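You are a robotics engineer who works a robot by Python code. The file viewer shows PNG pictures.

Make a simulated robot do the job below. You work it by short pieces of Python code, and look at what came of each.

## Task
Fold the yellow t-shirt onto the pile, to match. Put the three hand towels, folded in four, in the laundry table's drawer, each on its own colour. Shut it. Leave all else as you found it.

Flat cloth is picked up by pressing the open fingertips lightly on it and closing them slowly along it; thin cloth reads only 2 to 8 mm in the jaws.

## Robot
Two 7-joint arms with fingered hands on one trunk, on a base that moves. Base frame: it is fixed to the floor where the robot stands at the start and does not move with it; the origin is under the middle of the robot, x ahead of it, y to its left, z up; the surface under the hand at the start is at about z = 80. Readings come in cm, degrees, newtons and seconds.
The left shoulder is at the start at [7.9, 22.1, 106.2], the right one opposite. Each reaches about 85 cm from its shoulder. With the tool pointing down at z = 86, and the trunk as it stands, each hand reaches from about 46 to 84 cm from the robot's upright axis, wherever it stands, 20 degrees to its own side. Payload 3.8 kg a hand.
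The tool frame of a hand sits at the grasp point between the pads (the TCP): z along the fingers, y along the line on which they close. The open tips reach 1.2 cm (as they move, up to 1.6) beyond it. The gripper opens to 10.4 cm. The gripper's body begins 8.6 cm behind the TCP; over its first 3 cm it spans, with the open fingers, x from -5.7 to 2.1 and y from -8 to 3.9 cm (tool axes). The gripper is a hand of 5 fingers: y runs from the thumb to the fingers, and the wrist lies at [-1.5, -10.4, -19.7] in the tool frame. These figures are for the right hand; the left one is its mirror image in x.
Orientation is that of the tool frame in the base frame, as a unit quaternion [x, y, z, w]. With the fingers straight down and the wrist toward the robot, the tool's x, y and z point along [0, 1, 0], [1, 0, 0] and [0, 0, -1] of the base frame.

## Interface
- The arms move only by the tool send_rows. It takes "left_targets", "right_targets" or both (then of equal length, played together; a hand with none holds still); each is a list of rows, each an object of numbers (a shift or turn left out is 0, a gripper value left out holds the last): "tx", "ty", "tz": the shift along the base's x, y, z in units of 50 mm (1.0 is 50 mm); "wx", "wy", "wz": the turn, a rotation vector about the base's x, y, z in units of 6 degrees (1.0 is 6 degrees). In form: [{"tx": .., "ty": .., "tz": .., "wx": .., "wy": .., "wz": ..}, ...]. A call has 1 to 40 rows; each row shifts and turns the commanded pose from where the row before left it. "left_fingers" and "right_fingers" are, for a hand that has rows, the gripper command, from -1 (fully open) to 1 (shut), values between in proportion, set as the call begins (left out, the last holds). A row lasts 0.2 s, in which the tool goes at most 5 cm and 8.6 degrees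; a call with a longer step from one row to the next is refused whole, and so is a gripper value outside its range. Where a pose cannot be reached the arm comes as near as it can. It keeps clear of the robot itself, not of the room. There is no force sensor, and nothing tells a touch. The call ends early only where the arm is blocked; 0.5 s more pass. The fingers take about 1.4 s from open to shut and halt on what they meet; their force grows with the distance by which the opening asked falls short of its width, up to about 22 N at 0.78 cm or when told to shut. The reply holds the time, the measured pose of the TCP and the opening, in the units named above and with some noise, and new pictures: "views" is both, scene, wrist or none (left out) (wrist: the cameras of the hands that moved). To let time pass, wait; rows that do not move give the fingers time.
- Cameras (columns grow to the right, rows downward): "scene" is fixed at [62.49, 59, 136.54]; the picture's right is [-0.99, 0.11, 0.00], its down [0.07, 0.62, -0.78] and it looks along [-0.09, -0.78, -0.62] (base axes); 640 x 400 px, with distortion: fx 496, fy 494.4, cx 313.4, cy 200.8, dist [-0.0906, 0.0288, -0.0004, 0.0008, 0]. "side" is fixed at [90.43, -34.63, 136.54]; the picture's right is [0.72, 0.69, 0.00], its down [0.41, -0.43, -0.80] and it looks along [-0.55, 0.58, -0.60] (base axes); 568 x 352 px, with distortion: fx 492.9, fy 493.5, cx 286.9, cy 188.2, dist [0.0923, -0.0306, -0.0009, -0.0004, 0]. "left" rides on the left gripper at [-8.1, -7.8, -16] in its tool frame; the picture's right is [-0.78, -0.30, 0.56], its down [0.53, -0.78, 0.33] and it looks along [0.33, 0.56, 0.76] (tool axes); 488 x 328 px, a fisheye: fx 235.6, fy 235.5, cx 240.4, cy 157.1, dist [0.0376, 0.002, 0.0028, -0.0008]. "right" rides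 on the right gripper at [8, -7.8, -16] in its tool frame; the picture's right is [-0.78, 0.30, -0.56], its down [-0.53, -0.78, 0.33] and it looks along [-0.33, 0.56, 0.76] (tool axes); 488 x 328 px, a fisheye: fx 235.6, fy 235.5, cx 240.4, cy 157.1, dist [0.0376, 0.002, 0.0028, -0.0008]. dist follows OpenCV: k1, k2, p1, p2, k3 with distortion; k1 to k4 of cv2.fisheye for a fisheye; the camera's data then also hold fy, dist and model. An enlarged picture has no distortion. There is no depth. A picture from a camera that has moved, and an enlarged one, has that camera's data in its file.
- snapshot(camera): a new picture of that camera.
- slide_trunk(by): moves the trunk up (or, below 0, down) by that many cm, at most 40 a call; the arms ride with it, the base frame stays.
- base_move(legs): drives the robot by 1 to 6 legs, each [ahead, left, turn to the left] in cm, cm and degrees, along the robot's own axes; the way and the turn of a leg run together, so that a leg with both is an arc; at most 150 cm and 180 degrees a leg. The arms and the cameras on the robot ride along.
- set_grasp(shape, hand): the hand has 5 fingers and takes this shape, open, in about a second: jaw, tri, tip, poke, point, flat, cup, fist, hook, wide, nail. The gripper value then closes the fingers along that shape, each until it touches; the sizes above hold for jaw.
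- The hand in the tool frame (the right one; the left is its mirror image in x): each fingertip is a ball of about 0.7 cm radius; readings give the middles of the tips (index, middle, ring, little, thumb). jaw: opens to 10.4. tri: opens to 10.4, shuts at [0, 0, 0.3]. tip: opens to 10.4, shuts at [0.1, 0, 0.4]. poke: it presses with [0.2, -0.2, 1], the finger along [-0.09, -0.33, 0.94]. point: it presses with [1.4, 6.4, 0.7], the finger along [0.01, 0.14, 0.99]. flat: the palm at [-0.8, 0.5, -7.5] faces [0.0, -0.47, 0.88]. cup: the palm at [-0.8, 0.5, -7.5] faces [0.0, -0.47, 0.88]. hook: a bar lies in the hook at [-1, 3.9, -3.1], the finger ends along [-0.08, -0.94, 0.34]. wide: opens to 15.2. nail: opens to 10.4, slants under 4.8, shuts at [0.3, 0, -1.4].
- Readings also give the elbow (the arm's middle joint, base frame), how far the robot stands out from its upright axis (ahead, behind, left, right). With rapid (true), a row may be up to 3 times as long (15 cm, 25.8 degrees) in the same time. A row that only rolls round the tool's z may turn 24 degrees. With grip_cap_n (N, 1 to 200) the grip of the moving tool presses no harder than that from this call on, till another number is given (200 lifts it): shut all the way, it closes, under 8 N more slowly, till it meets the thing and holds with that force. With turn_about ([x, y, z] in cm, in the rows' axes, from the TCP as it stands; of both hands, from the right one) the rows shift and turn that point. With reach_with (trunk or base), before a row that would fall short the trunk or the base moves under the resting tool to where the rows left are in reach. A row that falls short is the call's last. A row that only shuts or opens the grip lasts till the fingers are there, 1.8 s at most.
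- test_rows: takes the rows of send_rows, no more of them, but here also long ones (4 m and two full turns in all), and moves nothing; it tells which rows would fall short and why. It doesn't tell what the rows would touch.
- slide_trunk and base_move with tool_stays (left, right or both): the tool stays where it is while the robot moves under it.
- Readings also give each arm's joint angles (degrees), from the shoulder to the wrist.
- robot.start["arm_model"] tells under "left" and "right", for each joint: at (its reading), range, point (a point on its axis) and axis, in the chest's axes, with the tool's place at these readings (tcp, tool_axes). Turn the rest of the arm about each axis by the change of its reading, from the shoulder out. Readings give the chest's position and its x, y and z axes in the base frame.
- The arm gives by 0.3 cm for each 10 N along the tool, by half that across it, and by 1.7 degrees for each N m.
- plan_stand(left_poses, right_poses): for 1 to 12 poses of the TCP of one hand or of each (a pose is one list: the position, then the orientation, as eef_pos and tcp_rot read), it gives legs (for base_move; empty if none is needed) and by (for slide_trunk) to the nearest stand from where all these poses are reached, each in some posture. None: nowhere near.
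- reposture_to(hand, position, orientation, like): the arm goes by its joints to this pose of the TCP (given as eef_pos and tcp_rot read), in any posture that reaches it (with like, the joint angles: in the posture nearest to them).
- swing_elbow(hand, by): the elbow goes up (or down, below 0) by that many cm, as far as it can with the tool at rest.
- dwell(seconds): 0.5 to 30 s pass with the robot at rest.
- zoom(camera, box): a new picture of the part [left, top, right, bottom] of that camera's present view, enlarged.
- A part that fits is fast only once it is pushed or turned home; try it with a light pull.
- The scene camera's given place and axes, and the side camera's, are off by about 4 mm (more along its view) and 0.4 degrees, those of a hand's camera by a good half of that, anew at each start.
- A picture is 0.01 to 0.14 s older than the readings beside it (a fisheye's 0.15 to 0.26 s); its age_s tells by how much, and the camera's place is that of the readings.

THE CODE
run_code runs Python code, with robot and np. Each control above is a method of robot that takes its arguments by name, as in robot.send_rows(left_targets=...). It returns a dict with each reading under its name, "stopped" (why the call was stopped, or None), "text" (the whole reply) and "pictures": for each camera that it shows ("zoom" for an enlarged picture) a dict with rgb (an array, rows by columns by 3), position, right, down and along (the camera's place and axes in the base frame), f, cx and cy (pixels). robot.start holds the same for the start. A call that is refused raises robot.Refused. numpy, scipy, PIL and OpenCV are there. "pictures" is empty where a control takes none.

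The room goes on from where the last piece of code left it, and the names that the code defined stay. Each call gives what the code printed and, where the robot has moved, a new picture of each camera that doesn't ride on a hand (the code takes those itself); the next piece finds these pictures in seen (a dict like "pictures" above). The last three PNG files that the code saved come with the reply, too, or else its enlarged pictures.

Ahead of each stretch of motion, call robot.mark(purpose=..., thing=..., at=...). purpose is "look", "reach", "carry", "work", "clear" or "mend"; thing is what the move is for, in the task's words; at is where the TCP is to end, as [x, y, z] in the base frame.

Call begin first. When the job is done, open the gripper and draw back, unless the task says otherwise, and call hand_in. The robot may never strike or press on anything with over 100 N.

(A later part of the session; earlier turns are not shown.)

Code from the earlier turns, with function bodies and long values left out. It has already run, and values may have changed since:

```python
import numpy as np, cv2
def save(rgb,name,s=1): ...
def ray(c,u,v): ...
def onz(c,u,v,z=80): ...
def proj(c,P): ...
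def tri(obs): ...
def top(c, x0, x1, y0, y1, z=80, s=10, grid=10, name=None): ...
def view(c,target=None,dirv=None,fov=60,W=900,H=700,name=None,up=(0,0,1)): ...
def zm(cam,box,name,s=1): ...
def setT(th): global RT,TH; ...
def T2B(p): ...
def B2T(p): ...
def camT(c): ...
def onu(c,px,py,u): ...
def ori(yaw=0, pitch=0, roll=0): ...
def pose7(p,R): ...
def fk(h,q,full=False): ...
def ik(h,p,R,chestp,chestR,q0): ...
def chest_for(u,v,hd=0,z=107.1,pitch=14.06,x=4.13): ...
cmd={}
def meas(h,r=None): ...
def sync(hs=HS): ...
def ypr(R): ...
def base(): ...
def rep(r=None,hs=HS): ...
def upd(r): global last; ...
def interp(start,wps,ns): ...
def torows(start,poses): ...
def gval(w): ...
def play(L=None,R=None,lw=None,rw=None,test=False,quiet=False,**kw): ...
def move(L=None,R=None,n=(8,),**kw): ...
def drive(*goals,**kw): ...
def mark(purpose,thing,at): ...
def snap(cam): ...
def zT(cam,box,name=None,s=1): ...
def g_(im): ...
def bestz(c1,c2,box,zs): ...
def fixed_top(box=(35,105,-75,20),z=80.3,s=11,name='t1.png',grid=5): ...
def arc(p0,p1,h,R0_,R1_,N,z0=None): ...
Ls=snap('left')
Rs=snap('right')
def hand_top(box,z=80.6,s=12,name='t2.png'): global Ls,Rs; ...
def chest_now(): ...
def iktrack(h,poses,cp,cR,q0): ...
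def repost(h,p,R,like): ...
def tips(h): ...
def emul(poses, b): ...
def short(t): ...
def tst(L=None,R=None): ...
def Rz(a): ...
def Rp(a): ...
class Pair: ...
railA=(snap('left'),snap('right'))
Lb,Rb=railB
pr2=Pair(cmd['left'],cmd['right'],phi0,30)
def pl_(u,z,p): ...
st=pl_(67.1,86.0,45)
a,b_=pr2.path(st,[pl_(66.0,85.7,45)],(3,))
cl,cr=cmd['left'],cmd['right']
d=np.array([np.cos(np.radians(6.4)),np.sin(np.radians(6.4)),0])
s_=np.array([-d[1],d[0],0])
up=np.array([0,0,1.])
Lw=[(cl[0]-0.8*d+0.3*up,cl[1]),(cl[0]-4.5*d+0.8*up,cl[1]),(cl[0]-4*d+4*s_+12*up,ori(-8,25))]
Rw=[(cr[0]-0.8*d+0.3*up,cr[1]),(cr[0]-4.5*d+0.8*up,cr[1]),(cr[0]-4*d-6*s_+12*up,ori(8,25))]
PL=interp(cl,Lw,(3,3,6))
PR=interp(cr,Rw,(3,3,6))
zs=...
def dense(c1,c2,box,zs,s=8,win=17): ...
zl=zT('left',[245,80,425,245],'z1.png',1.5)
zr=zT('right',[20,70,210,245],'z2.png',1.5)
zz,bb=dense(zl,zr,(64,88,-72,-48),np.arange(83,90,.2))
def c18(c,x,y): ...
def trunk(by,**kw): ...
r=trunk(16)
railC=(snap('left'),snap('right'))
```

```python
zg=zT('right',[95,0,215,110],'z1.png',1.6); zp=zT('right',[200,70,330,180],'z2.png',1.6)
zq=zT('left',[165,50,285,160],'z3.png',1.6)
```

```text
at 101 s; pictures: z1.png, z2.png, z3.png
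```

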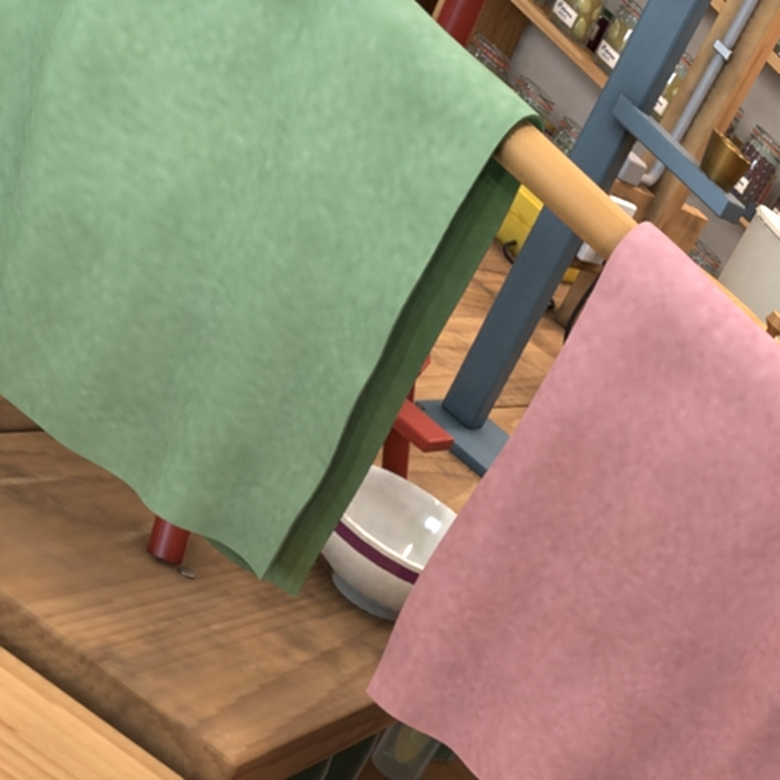

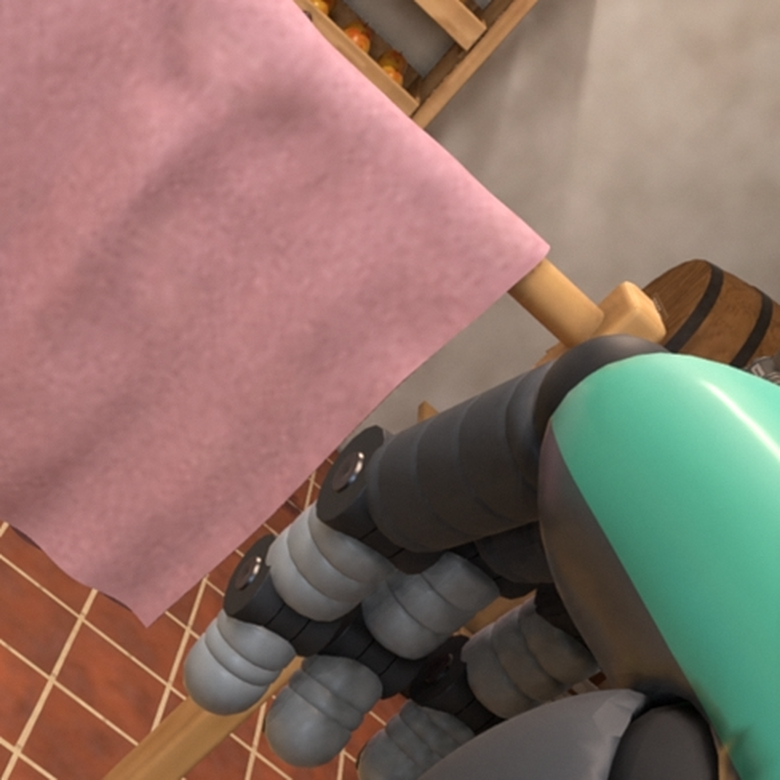

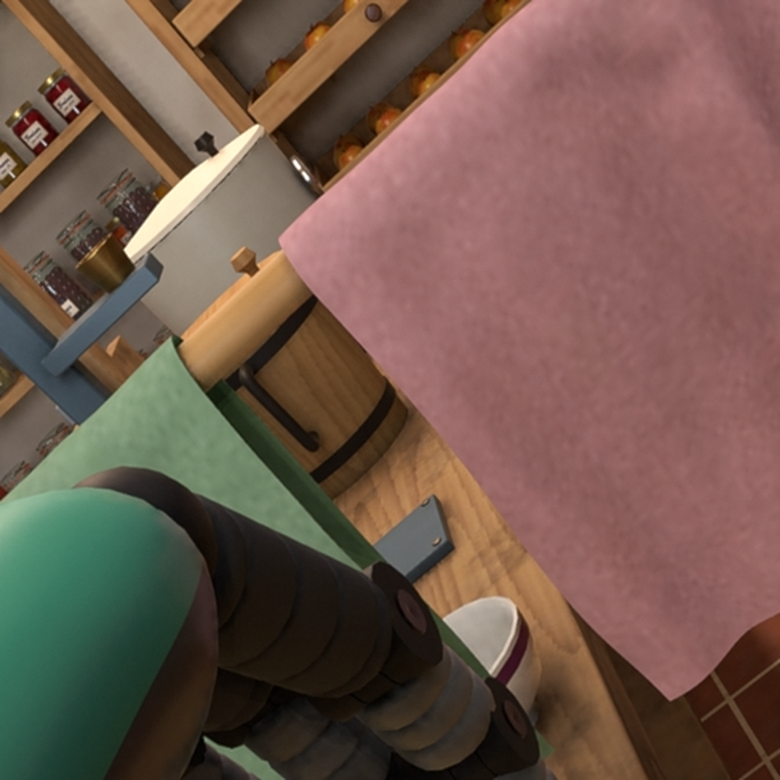

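```python
PIT=30
OLr=ori(-6,PIT,-3); ORr=ori(6,PIT,3)
gl=np.array([97.0,-55.0,117.0]); gr=np.array([97.0,-74.5,117.0])
back=-ori(0,PIT)[:,2]
Lw=[(np.array([82,-54,124.]),OLr),(gl+5*back,OLr)]; Rw=[(np.array([82,-74.5,124.]),ORr),(gr+5*back,ORr)]
b=(16,-63.5,0)
ok=tst(interp(cmd['left'],emul(Lw+[(gl,OLr)],b),(6,5,3)),interp(cmd['right'],emul(Rw+[(gr,ORr)],b),(6,5,3)))
if ok:
    mark('reach','pink hand towel',gl)
    drive(b)
    r=move(Lw,Rw,n=(6,6),lw=5.0,rw=5.0)
    print(tips('left'),tips('right'))
    railD=(snap('left'),snap('right'))
    save(np.vstack([railD[0]['rgb'],railD[1]['rgb']]),'h.png',1.8)
```

```text
every row is in reach
left [ 66.62 -54.59 113.45] [-10.7  25.    0.2] err [0. 0. 0.] w 3.8 q [54, 41, -43, 129, 25, -83, 49]
right [ 68.31 -76.89 113.97] [ 5.5 25.1 -0.1] err [0. 0. 0.] w 3.75 q [63, 52, -51, 128, 30, -78, 57]
t 102.5 base [ 15.9 -63.1  -0.2] chest [ 14.6 -63.1 124. ] pitch 3.3
left [ 94.54 -54.94 121.36] [-5.9 30.  -3.3] err [0.04 0.06 0.03] w 4.95 q [84, 9, -44, 49, 29, -51, 25]
right [ 94.58 -74.28 121.16] [ 6.1 29.6  3.2] err [ 0.08  0.22 -0.17] w 4.9 q [86, 15, -52, 51, 37, -49, 26]
t 105.5 base [ 15.9 -63.1  -0.2] chest [ 14.9 -63.4 124. ] pitch 3.3
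[[ 97.41 -55.9  122.65]
 [ 97.62 -54.18 122.55]
 [ 97.68 -52.42 122.78]
 [ 97.4  -50.84 123.99]
 [ 91.83 -54.7  119.5 ]] [[ 97.44 -73.37 122.44]
 [ 97.7  -75.03 122.36]
 [ 97.75 -76.77 122.65]
 [ 97.54 -78.37 123.68]
 [ 91.97 -74.6  119.29]]
at 106 s; pictures: scene, side, h.png
```

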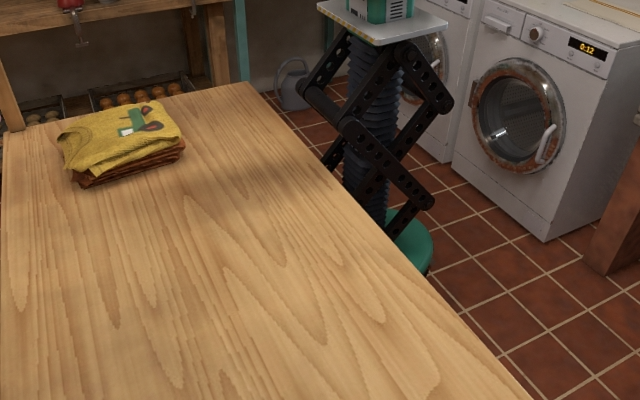

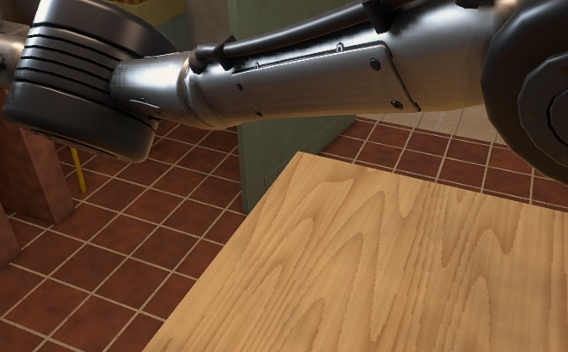

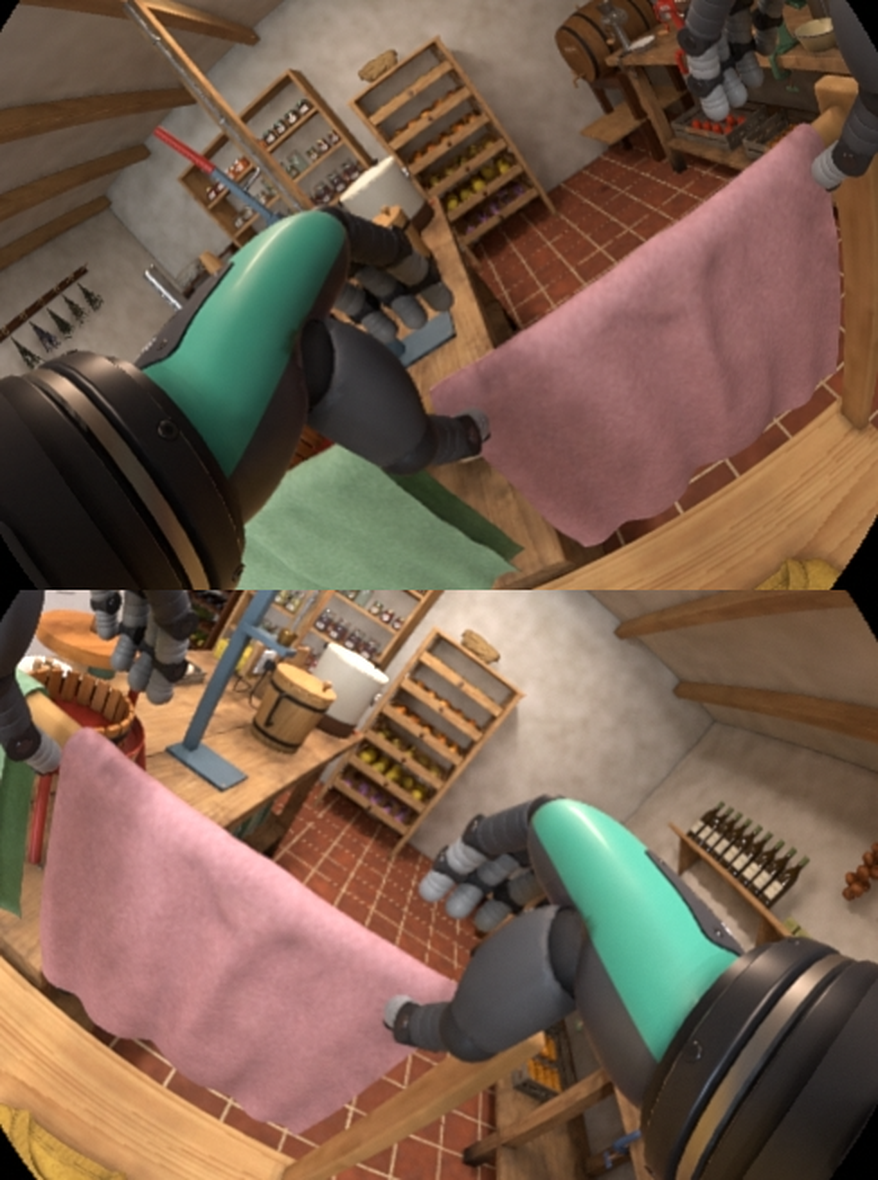

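```python
def front(c,v0,v1,z0,z1,u=97.2,s=20,grid=5):
    zs_=z1-(np.arange(int((z1-z0)*s))+.5)/s; vs=v1-(np.arange(int((v1-v0)*s))+.5)/s
    V,Z=np.meshgrid(vs,zs_); uv=proj(c,np.stack([np.full_like(V,u),V,Z],-1)).astype(np.float32)
    im=cv2.remap(np.ascontiguousarray(c['rgb']),uv[...,0],uv[...,1],cv2.INTER_CUBIC)
    if grid:
        ov=im.copy()
        for z in np.arange(np.ceil(z0/grid)*grid,z1+.01,grid): r=int((z1-z)*s); cv2.line(ov,(0,r),(im.shape[1],r),(0,255,255),1); cv2.putText(im,'%g'%z,(2,r-2),0,.45,(255,255,255),1)
        for v in np.arange(np.ceil(v0/grid)*grid,v1+.01,grid): r=int((v1-v)*s); cv2.line(ov,(r,0),(r,im.shape[0]),(0,255,255),1); cv2.putText(im,'%g'%v,(r+2,12),0,.45,(255,255,255),1)
        im=cv2.addWeighted(im,.7,ov,.3,0)
    return im
ims=[front(c,-88,-43,112,122,s=22) for c in (railD[0],railD[1],railC[0],railC[1],Ls,Rs)]
save(np.vstack(ims),'t1.png')
for c in (railD[0],railD[1],railC[0],railC[1],Ls,Rs): print(c['position'].round(1))
```

```text
[ 78.9 -60.5 131.4]
[ 79.  -69.  131.6]
[ 46.2 -57.8 124.4]
[ 48.8 -68.  124.8]
[ 45.9 -57.9 108.4]
[ 48.9 -68.1 109.1]
at 106 s; pictures: t1.png
```

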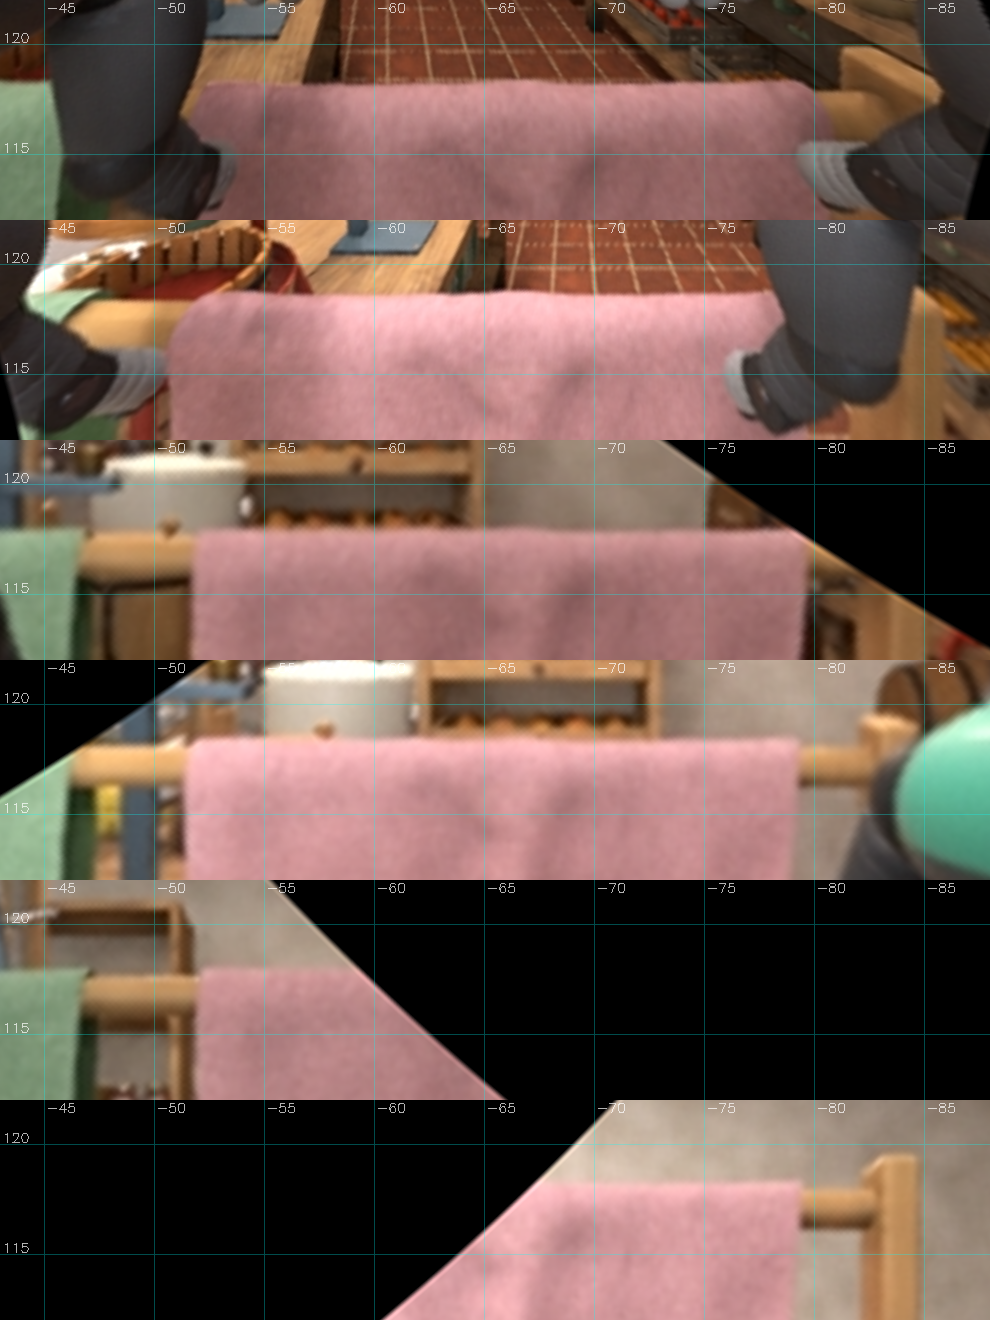

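```python
gl=np.array([96.95,-55.2,117.4]); gr=np.array([96.95,-75.4,117.4])
mark('reach','pink hand towel',gl)
r=move([(gl,OLr)],[(gr,ORr)],n=(4,))
r=move([(gl,OLr)],[(gr,ORr)],n=(3,),lw=0,rw=0,grip_cap_n=5)
print(tips('left'),tips('right'))
r=move([(gl+2.4*back,OLr)],[(gr+2.4*back,ORr)],n=(9,),lw=0,rw=0)
print(tips('left'),tips('right'))
zT('left',[200,140,340,260],'z1.png',1.3); zT('right',[150,140,290,260],'z2.png',1.3)
save(np.vstack([snap('left')['rgb'],snap('right')['rgb']]),'h.png',1.8)
```

```text
left [ 96.9  -55.37 117.25] [-6.  30.2 -3.3] err [-0.05 -0.17 -0.15] w 4.95 q [85, 4, -44, 36, 29, -42, 21]
right [ 97.01 -75.31 117.3 ] [ 6.4 30.   3.1] err [ 0.06  0.09 -0.1 ] w 4.9 q [85, 11, -51, 40, 38, -41, 20]
t 106.8 base [ 15.9 -63.1  -0.2] chest [ 14.9 -63.4 124. ] pitch 3.3
left [ 96.94 -55.21 117.59] [-6.  30.4 -3.1] err [-0.01 -0.01  0.19] w 0.87 q [85, 4, -44, 36, 29, -42, 21]
right [ 96.99 -75.32 117.59] [ 6.5 30.3  2.9] err [0.04 0.08 0.19] w 0.82 q [85, 12, -51, 40, 39, -41, 20]
t 109.1 base [ 15.9 -63.1  -0.2] chest [ 14.8 -63.4 124. ] pitch 3.3
[[ 98.32 -55.99 117.95]
 [ 98.47 -54.23 117.62]
 [ 98.37 -52.56 117.92]
 [ 97.39 -50.8  118.72]
 [ 95.56 -55.06 116.37]] [[ 98.27 -74.53 117.93]
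 [ 98.45 -76.3  117.81]
 [ 98.45 -77.94 117.84]
 [ 97.55 -79.51 118.74]
 [ 95.67 -75.47 116.33]]
left [ 95.81 -55.21 119.42] [-6.  30.1 -3.2] err [ 0.06 -0.01 -0.06] w 0.55 q [84, 7, -44, 43, 28, -46, 23]
right [ 95.86 -75.41 119.29] [ 6.2 29.9  2.8] err [ 0.11 -0.01 -0.19] w 0.47 q [85, 14, -51, 47, 37, -45, 23]
t 111.5 base [ 15.9 -63.1  -0.2] chest [ 14.9 -63.4 124. ] pitch 3.3
[[ 96.5  -55.99 119.61]
 [ 96.58 -54.17 119.4 ]
 [ 96.85 -52.56 119.71]
 [ 96.19 -50.91 120.46]
 [ 95.26 -55.26 118.86]] [[ 96.45 -74.77 119.25]
 [ 97.01 -76.42 119.52]
 [ 96.54 -78.16 119.39]
 [ 96.31 -79.77 120.46]
 [ 95.24 -75.39 118.65]]
at 113 s; pictures: scene, side, z1.png, z2.png, h.png
```

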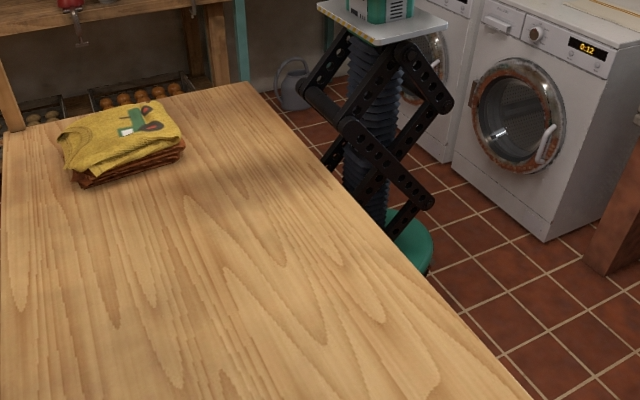

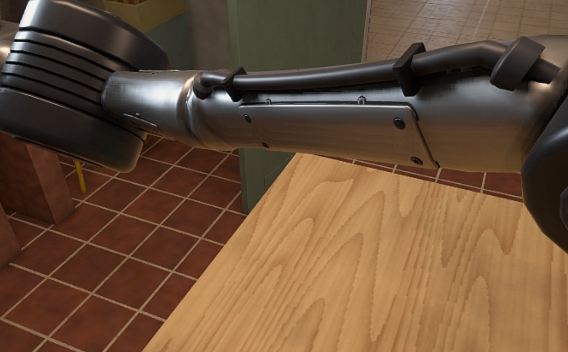

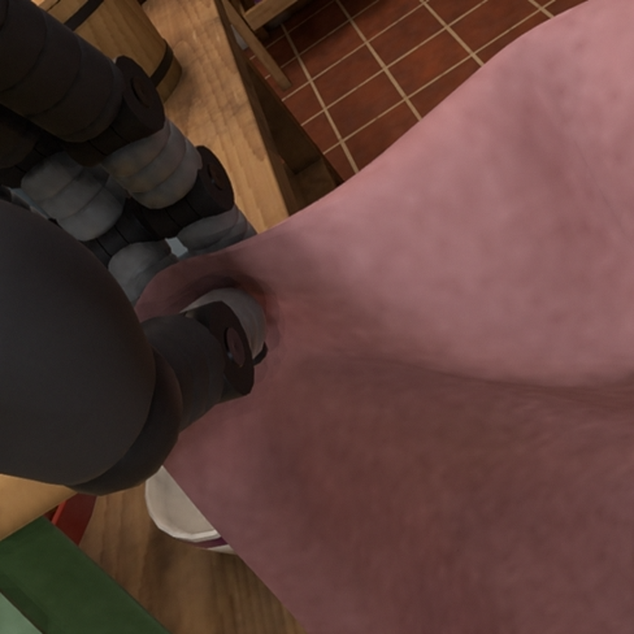

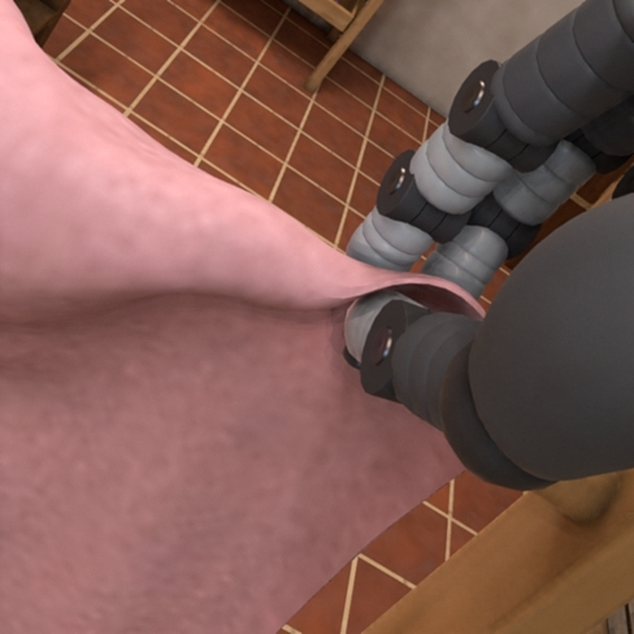

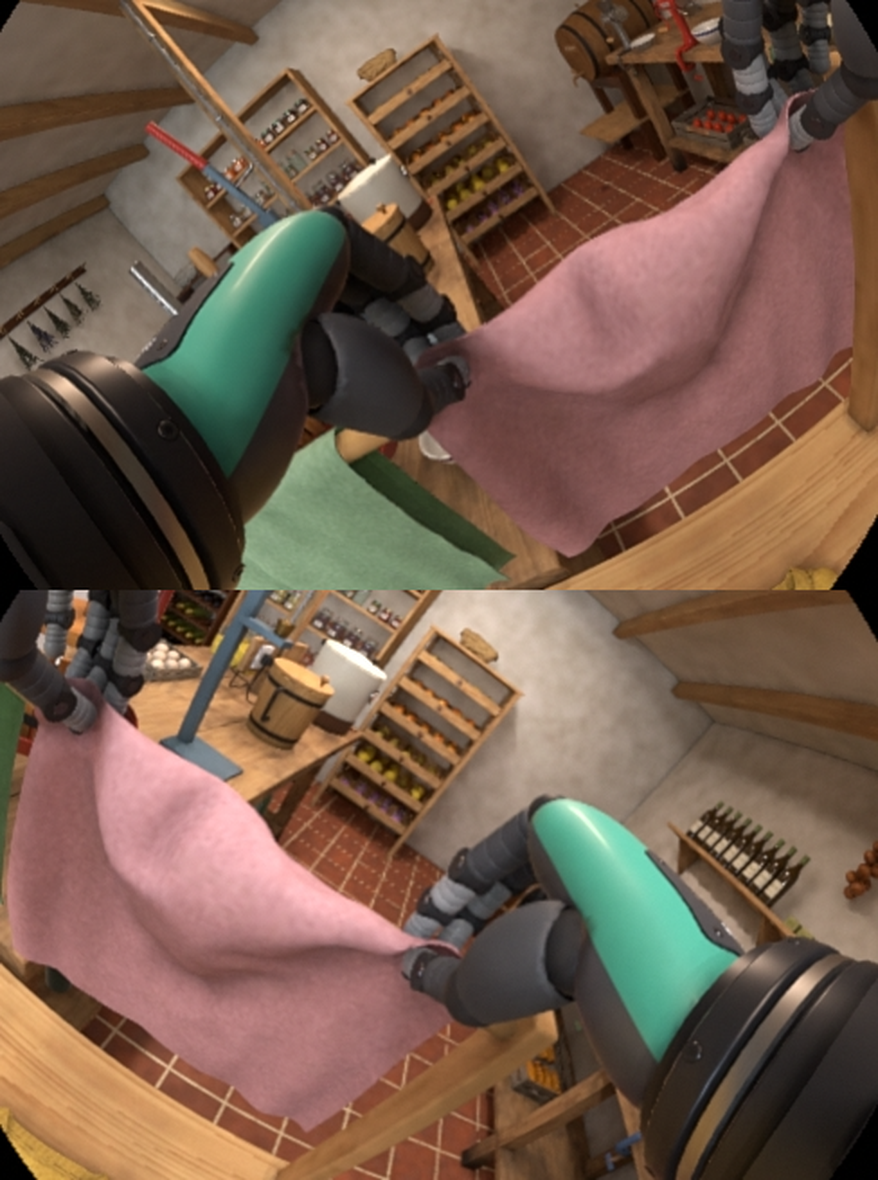

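```python
def pairnow(phi,pitch,spread=0):
    (pl,Rl),(pr,Rr)=cmd['left'],cmd['right']; s=Rz(phi)@np.array([0,spread/2,0])
    return Pair((pl+s,Rl),(pr-s,Rr),phi,pitch)
pp=pairnow(0,PIT,0.8); c=pp.c
a,b_=pp.path([*c,0,PIT],[[95.3,c[1],128,0,35],[90,c[1],138,0,42],[80,c[1],139,0,42],[72,c[1],133,0,38]],(4,5,4,4))
mark('carry','pink hand towel',(46.5,-21,82))
if tst(a,b_):
    r=play(a,b_,lw=0,rw=0,grip_cap_n=200)
    save(np.vstack([snap('left')['rgb'],snap('right')['rgb']]),'h.png',1.8)
```

```text
every row is in reach
left [ 71.99 -54.82 132.82] [-6.5 37.9 -2. ] err [-0.01 -0.02 -0.18] w 0.0 q [77, 30, -38, 113, 28, -87, 44]
right [ 71.91 -75.82 132.86] [ 6.3 38.   2.1] err [-0.09 -0.02 -0.14] w 0.0 q [82, 43, -44, 115, 38, -80, 48]
t 116.6 base [ 15.9 -63.1  -0.2] chest [ 14.7 -63.4 123.9] pitch 3.3
at 117 s; pictures: scene, side, h.png
```

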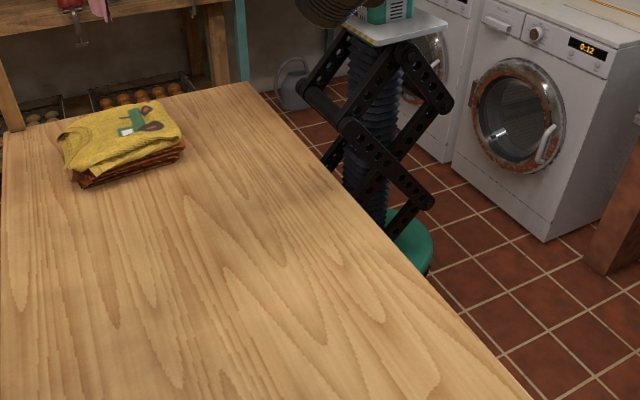

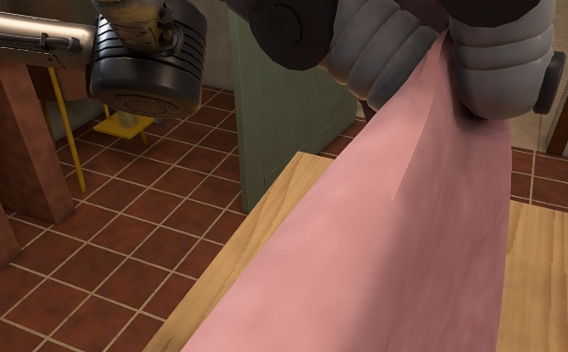

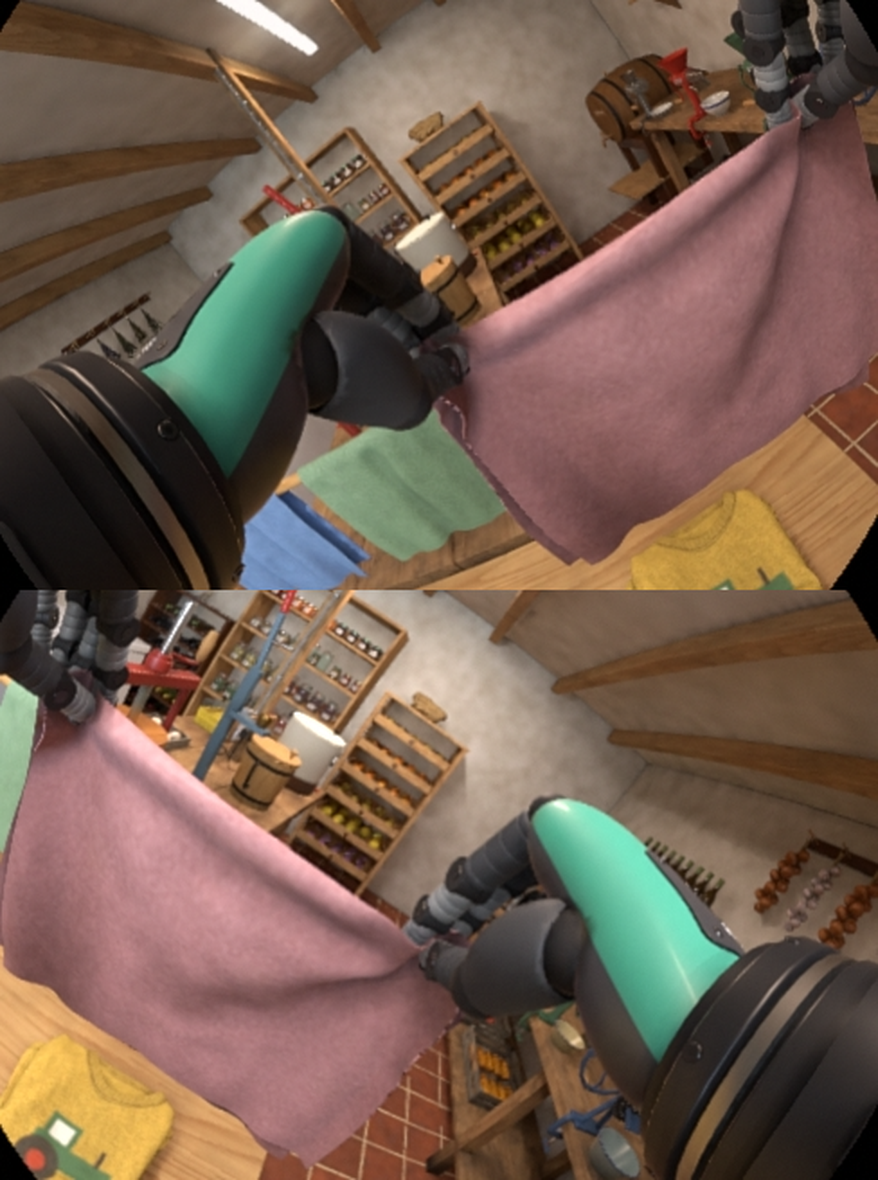

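```python
mark('carry','pink hand towel',(46.5,-21,82))
r=trunk(-16)
r=drive((-1,-32,0))
hd=base()[2]
pp=pairnow(hd+0.2,38); c=pp.c; print(c)
VC=-32.0
lay=[[72,VC,108,0,35],[74.5,VC,102.5,0,32],[69.5,VC,98.8,0,30],[57,VC,90,0,28],[49.5,VC,84.0,0,25],[46.5,VC,81.9,0,25]]
a,b_=pp.path([*c,hd+0.2,38],lay,(6,3,3,6,5,3))
tst(a,b_)
save(np.vstack([snap('left')['rgb'],snap('right')['rgb']]),'h.png',1.8)
zT('scene',[130,0,380,260],'z3.png',1.5);
```

```text
left [ 71.83 -54.81 117.16] [-6.9 38.  -1.8] err [0. 0. 0.] w 0.0 q [81, 17, -26, 121, 19, -102, 33]
right [ 71.88 -75.83 117.19] [ 6.8 38.2  1.7] err [0. 0. 0.] w 0.0 q [82, 30, -26, 123, 30, -97, 37]
t 119.6 base [ 15.9 -63.1  -0.2] chest [ 20.  -63.3 107.3] pitch 14.0
[-15.1, 30.6] [58.6, 37.1, 35.9, 42.9]
left [ 54.94 -23.83 116.88] [-6.8 37.9 -1.8] err [0. 0. 0.] w 0.0 q [81, 17, -26, 122, 19, -102, 33]
right [ 54.95 -44.69 116.84] [ 6.7 38.   1.7] err [0. 0. 0.] w 0.0 q [82, 30, -26, 123, 30, -97, 38]
t 122.8 base [ -0.5 -32.3   0.2] chest [  3.  -32.4 107.2] pitch 14.0
[ 54.94645761 -34.2588572  116.86      ]
every row is in reach
at 124 s; pictures: scene, side, h.png, z3.png
```

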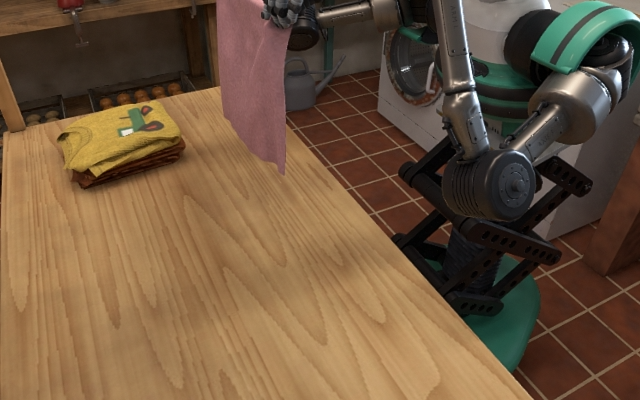

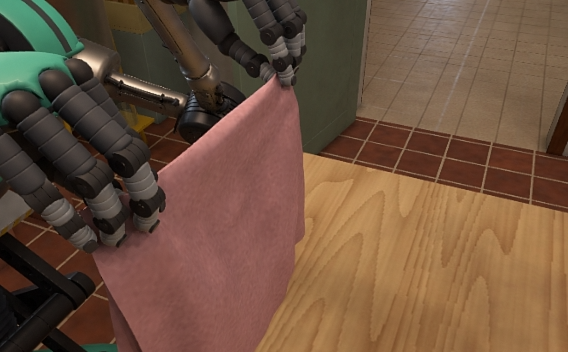

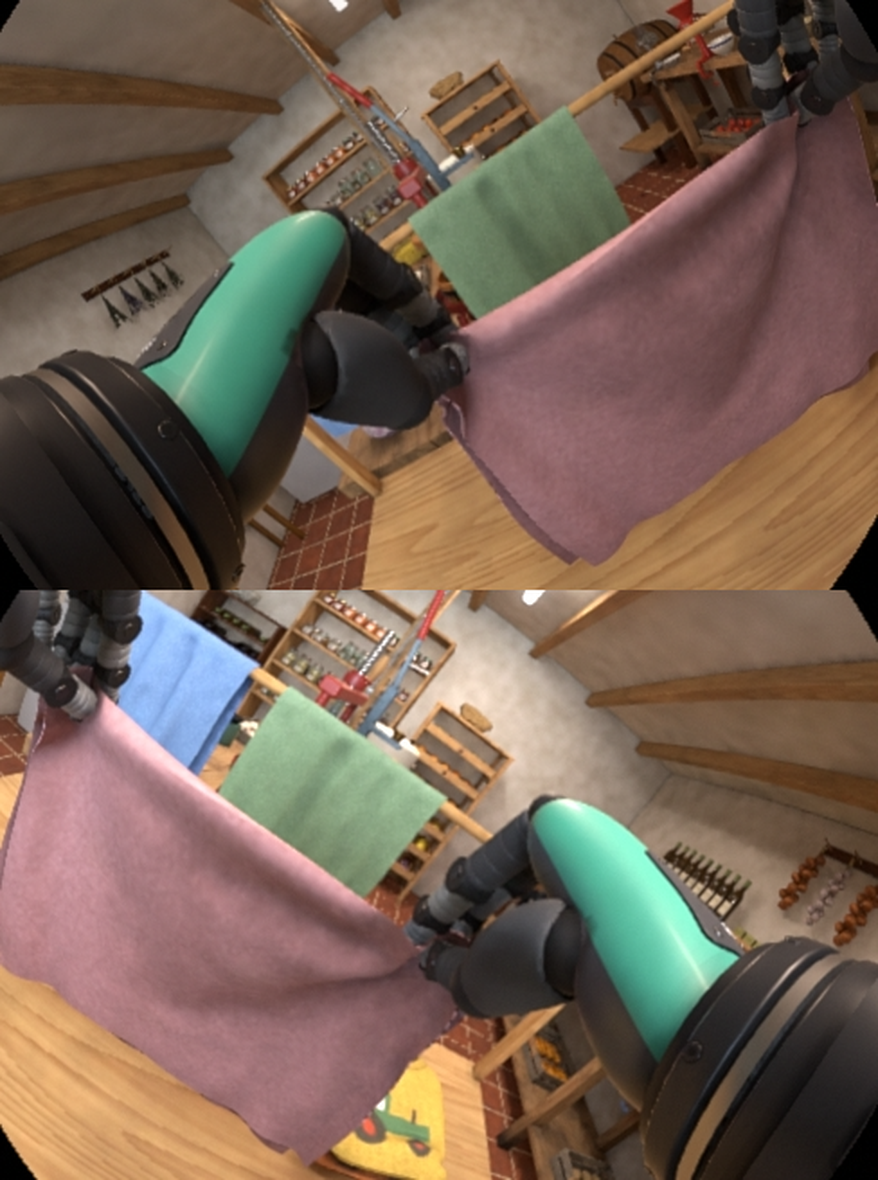

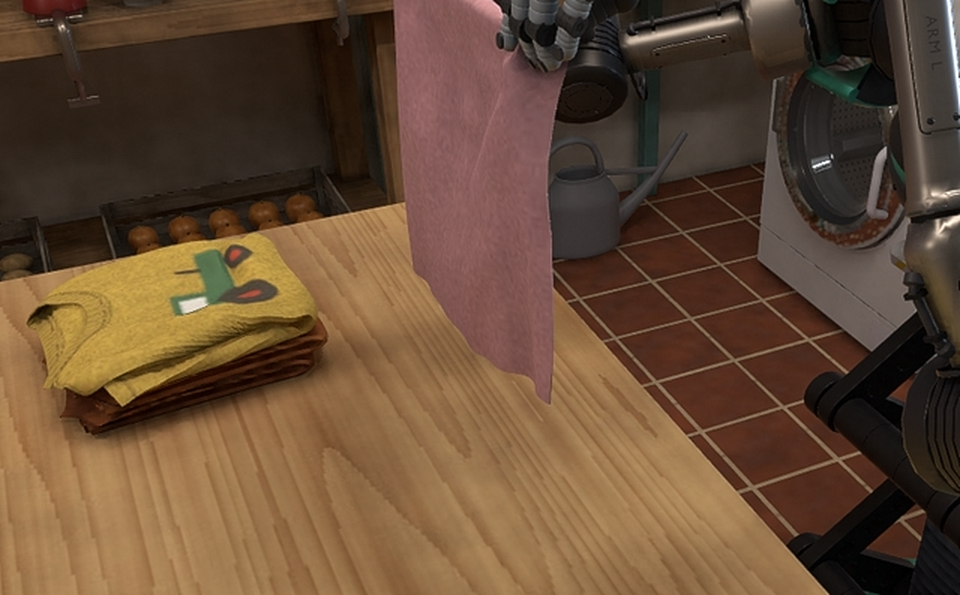

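```python
r=play(a,b_)
fixed_top(box=(38,80,-55,-5),s=14,z=80.4)
Ls=snap('left');Rs=snap('right')
save(np.vstack([Ls['rgb'],Rs['rgb']]),'h.png',1.8)
zT('scene',[150,100,430,330],'z3.png',1.5);
```

```text
left [ 46.54 -21.42  82.  ] [-6.3 25.2 -3.3] err [-0.03  0.15  0.1 ] w 0.0 q [16, 38, -30, 142, -4, -70, 46]
right [ 46.44 -42.34  81.99] [ 5.3 25.1  3.6] err [0.01 0.09 0.09] w 0.0 q [26, 46, -40, 142, -4, -73, 58]
t 129.5 base [ -0.5 -32.3   0.2] chest [  3.1 -32.4 107.1] pitch 14.0
at 130 s; pictures: scene, side, t1.png, h.png, z3.png
```

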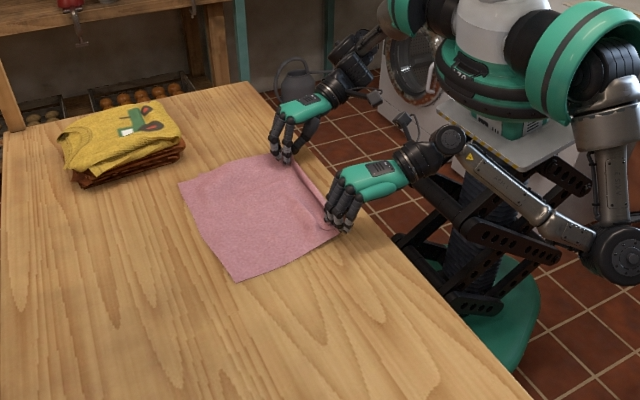

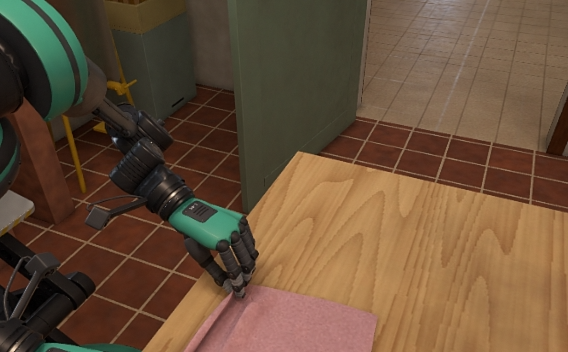

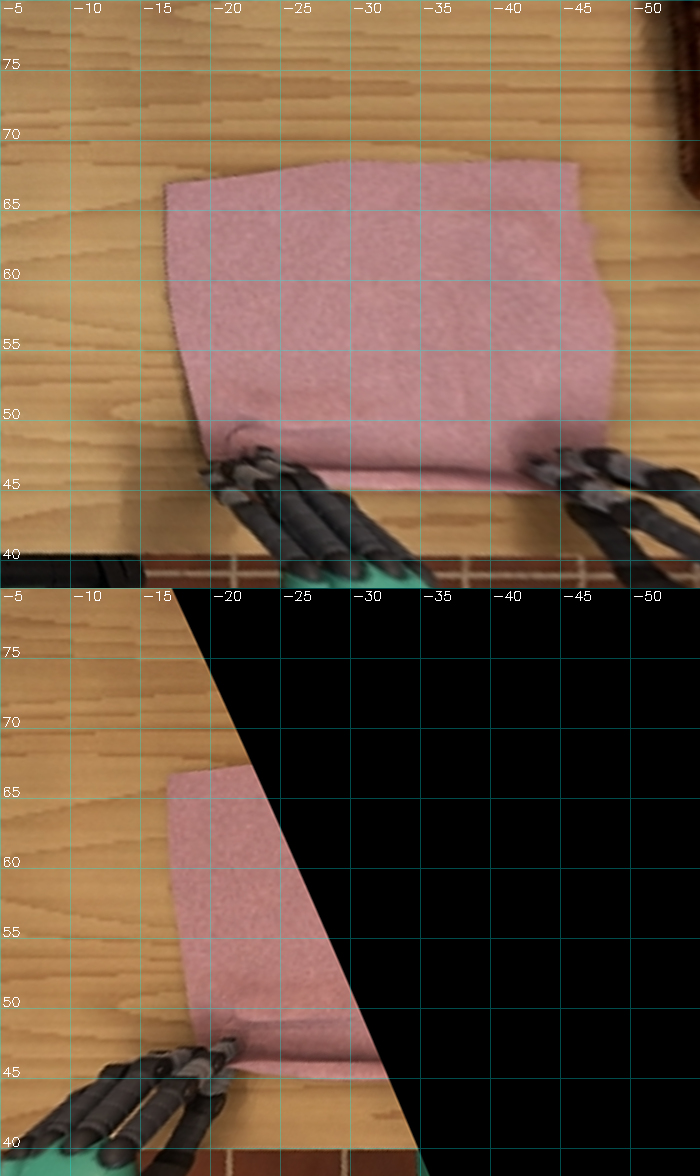

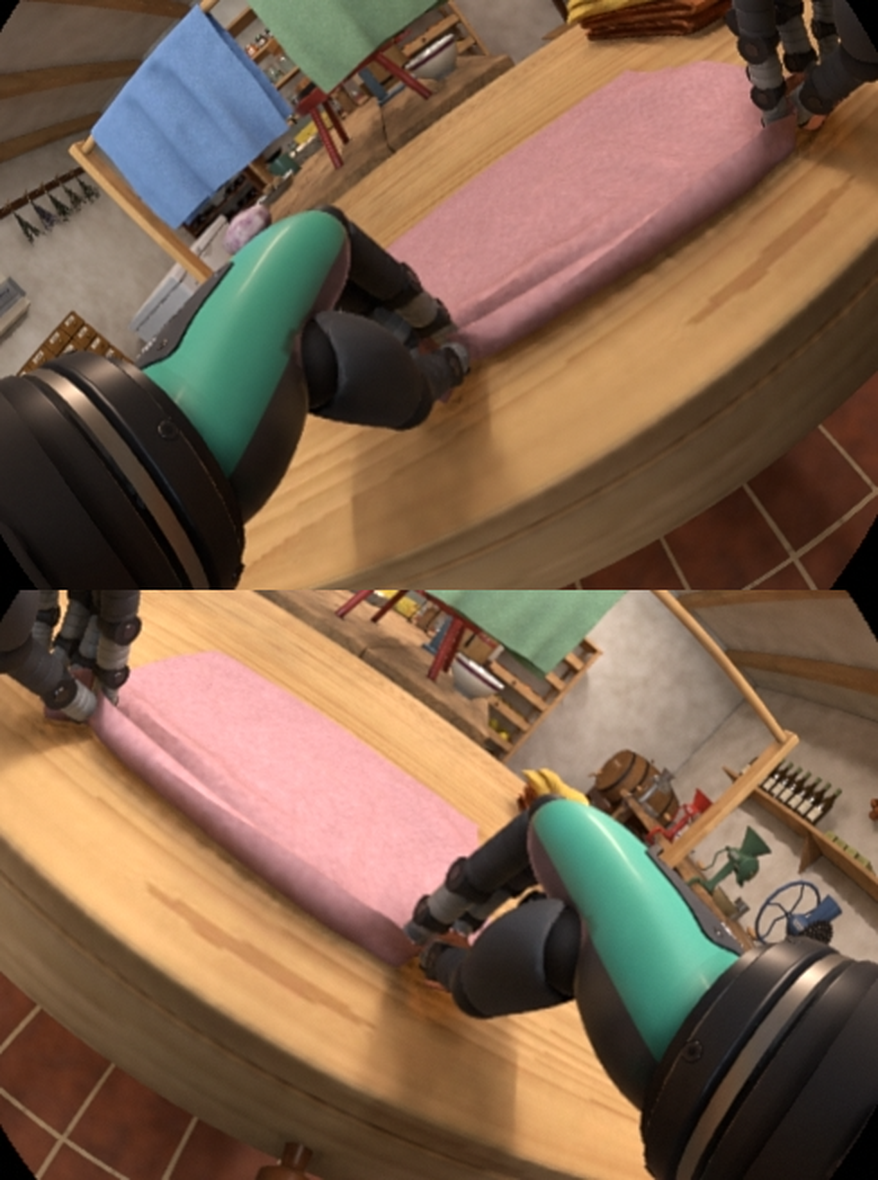

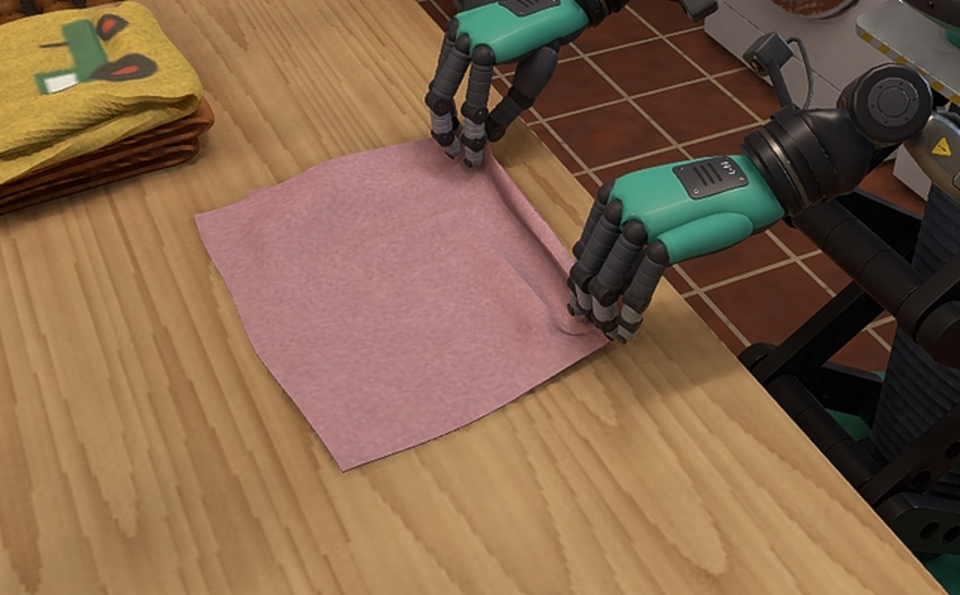

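```python
knobA=(Ls,Rs)
cl,cr=cmd['left'],cmd['right']
def release_lay(cl,cr):
    Lw=[(cl[0]+[-1.3,0,0],ori(-5,15)),(cl[0]+[-5,0.3,-0.15],ori(-5,4)),(cl[0]+[-3.5,2.5,6],ori(-25,0))]
    Rw=[(cr[0]+[-1.3,0,0],ori(5,15)),(cr[0]+[-5,-0.3,-0.15],ori(5,4)),(cr[0]+[-2,0,6],ori(25,0))]
    return Lw,Rw
Lw,Rw=release_lay(cl,cr)
Lw.append((np.array([47.5,-16,89.]),ori(-85,0))); Rw.append((np.array([62,-24,92.]),ori(85,0)))
n=(3,4,4,9)
PL=interp(cl,Lw,n); PR=interp(cr,Rw,n)
mark('clear','pink hand towel',Lw[2][0])
if tst(PL,PR):
    r=play(PL[:11],PR[:11],lw=3.4,rw=3.4)
    fixed_top(box=(38,80,-55,-5),s=14,z=80.4)
    hand_top((38,80,-55,-5),s=12,z=80.4)
    zT('scene',[165,130,375,300],'z3.png',1.5);
```

```text
every row is in reach
left [ 43.25 -19.03  88.02] [-25.1  -0.    0.2] err [0.18 0.04 0.12] w 3.43 q [39, 35, -18, 138, 43, -103, 23]
right [ 44.5  -42.5   88.14] [25.1 -0.1  0.2] err [ 0.07 -0.07  0.24] w 3.61 q [48, 37, -29, 135, 44, -99, 31]
t 132.4 base [ -0.5 -32.3   0.2] chest [  3.1 -32.4 107.3] pitch 14.0
at 132 s; pictures: scene, side, t1.png, t2.png, z3.png
```

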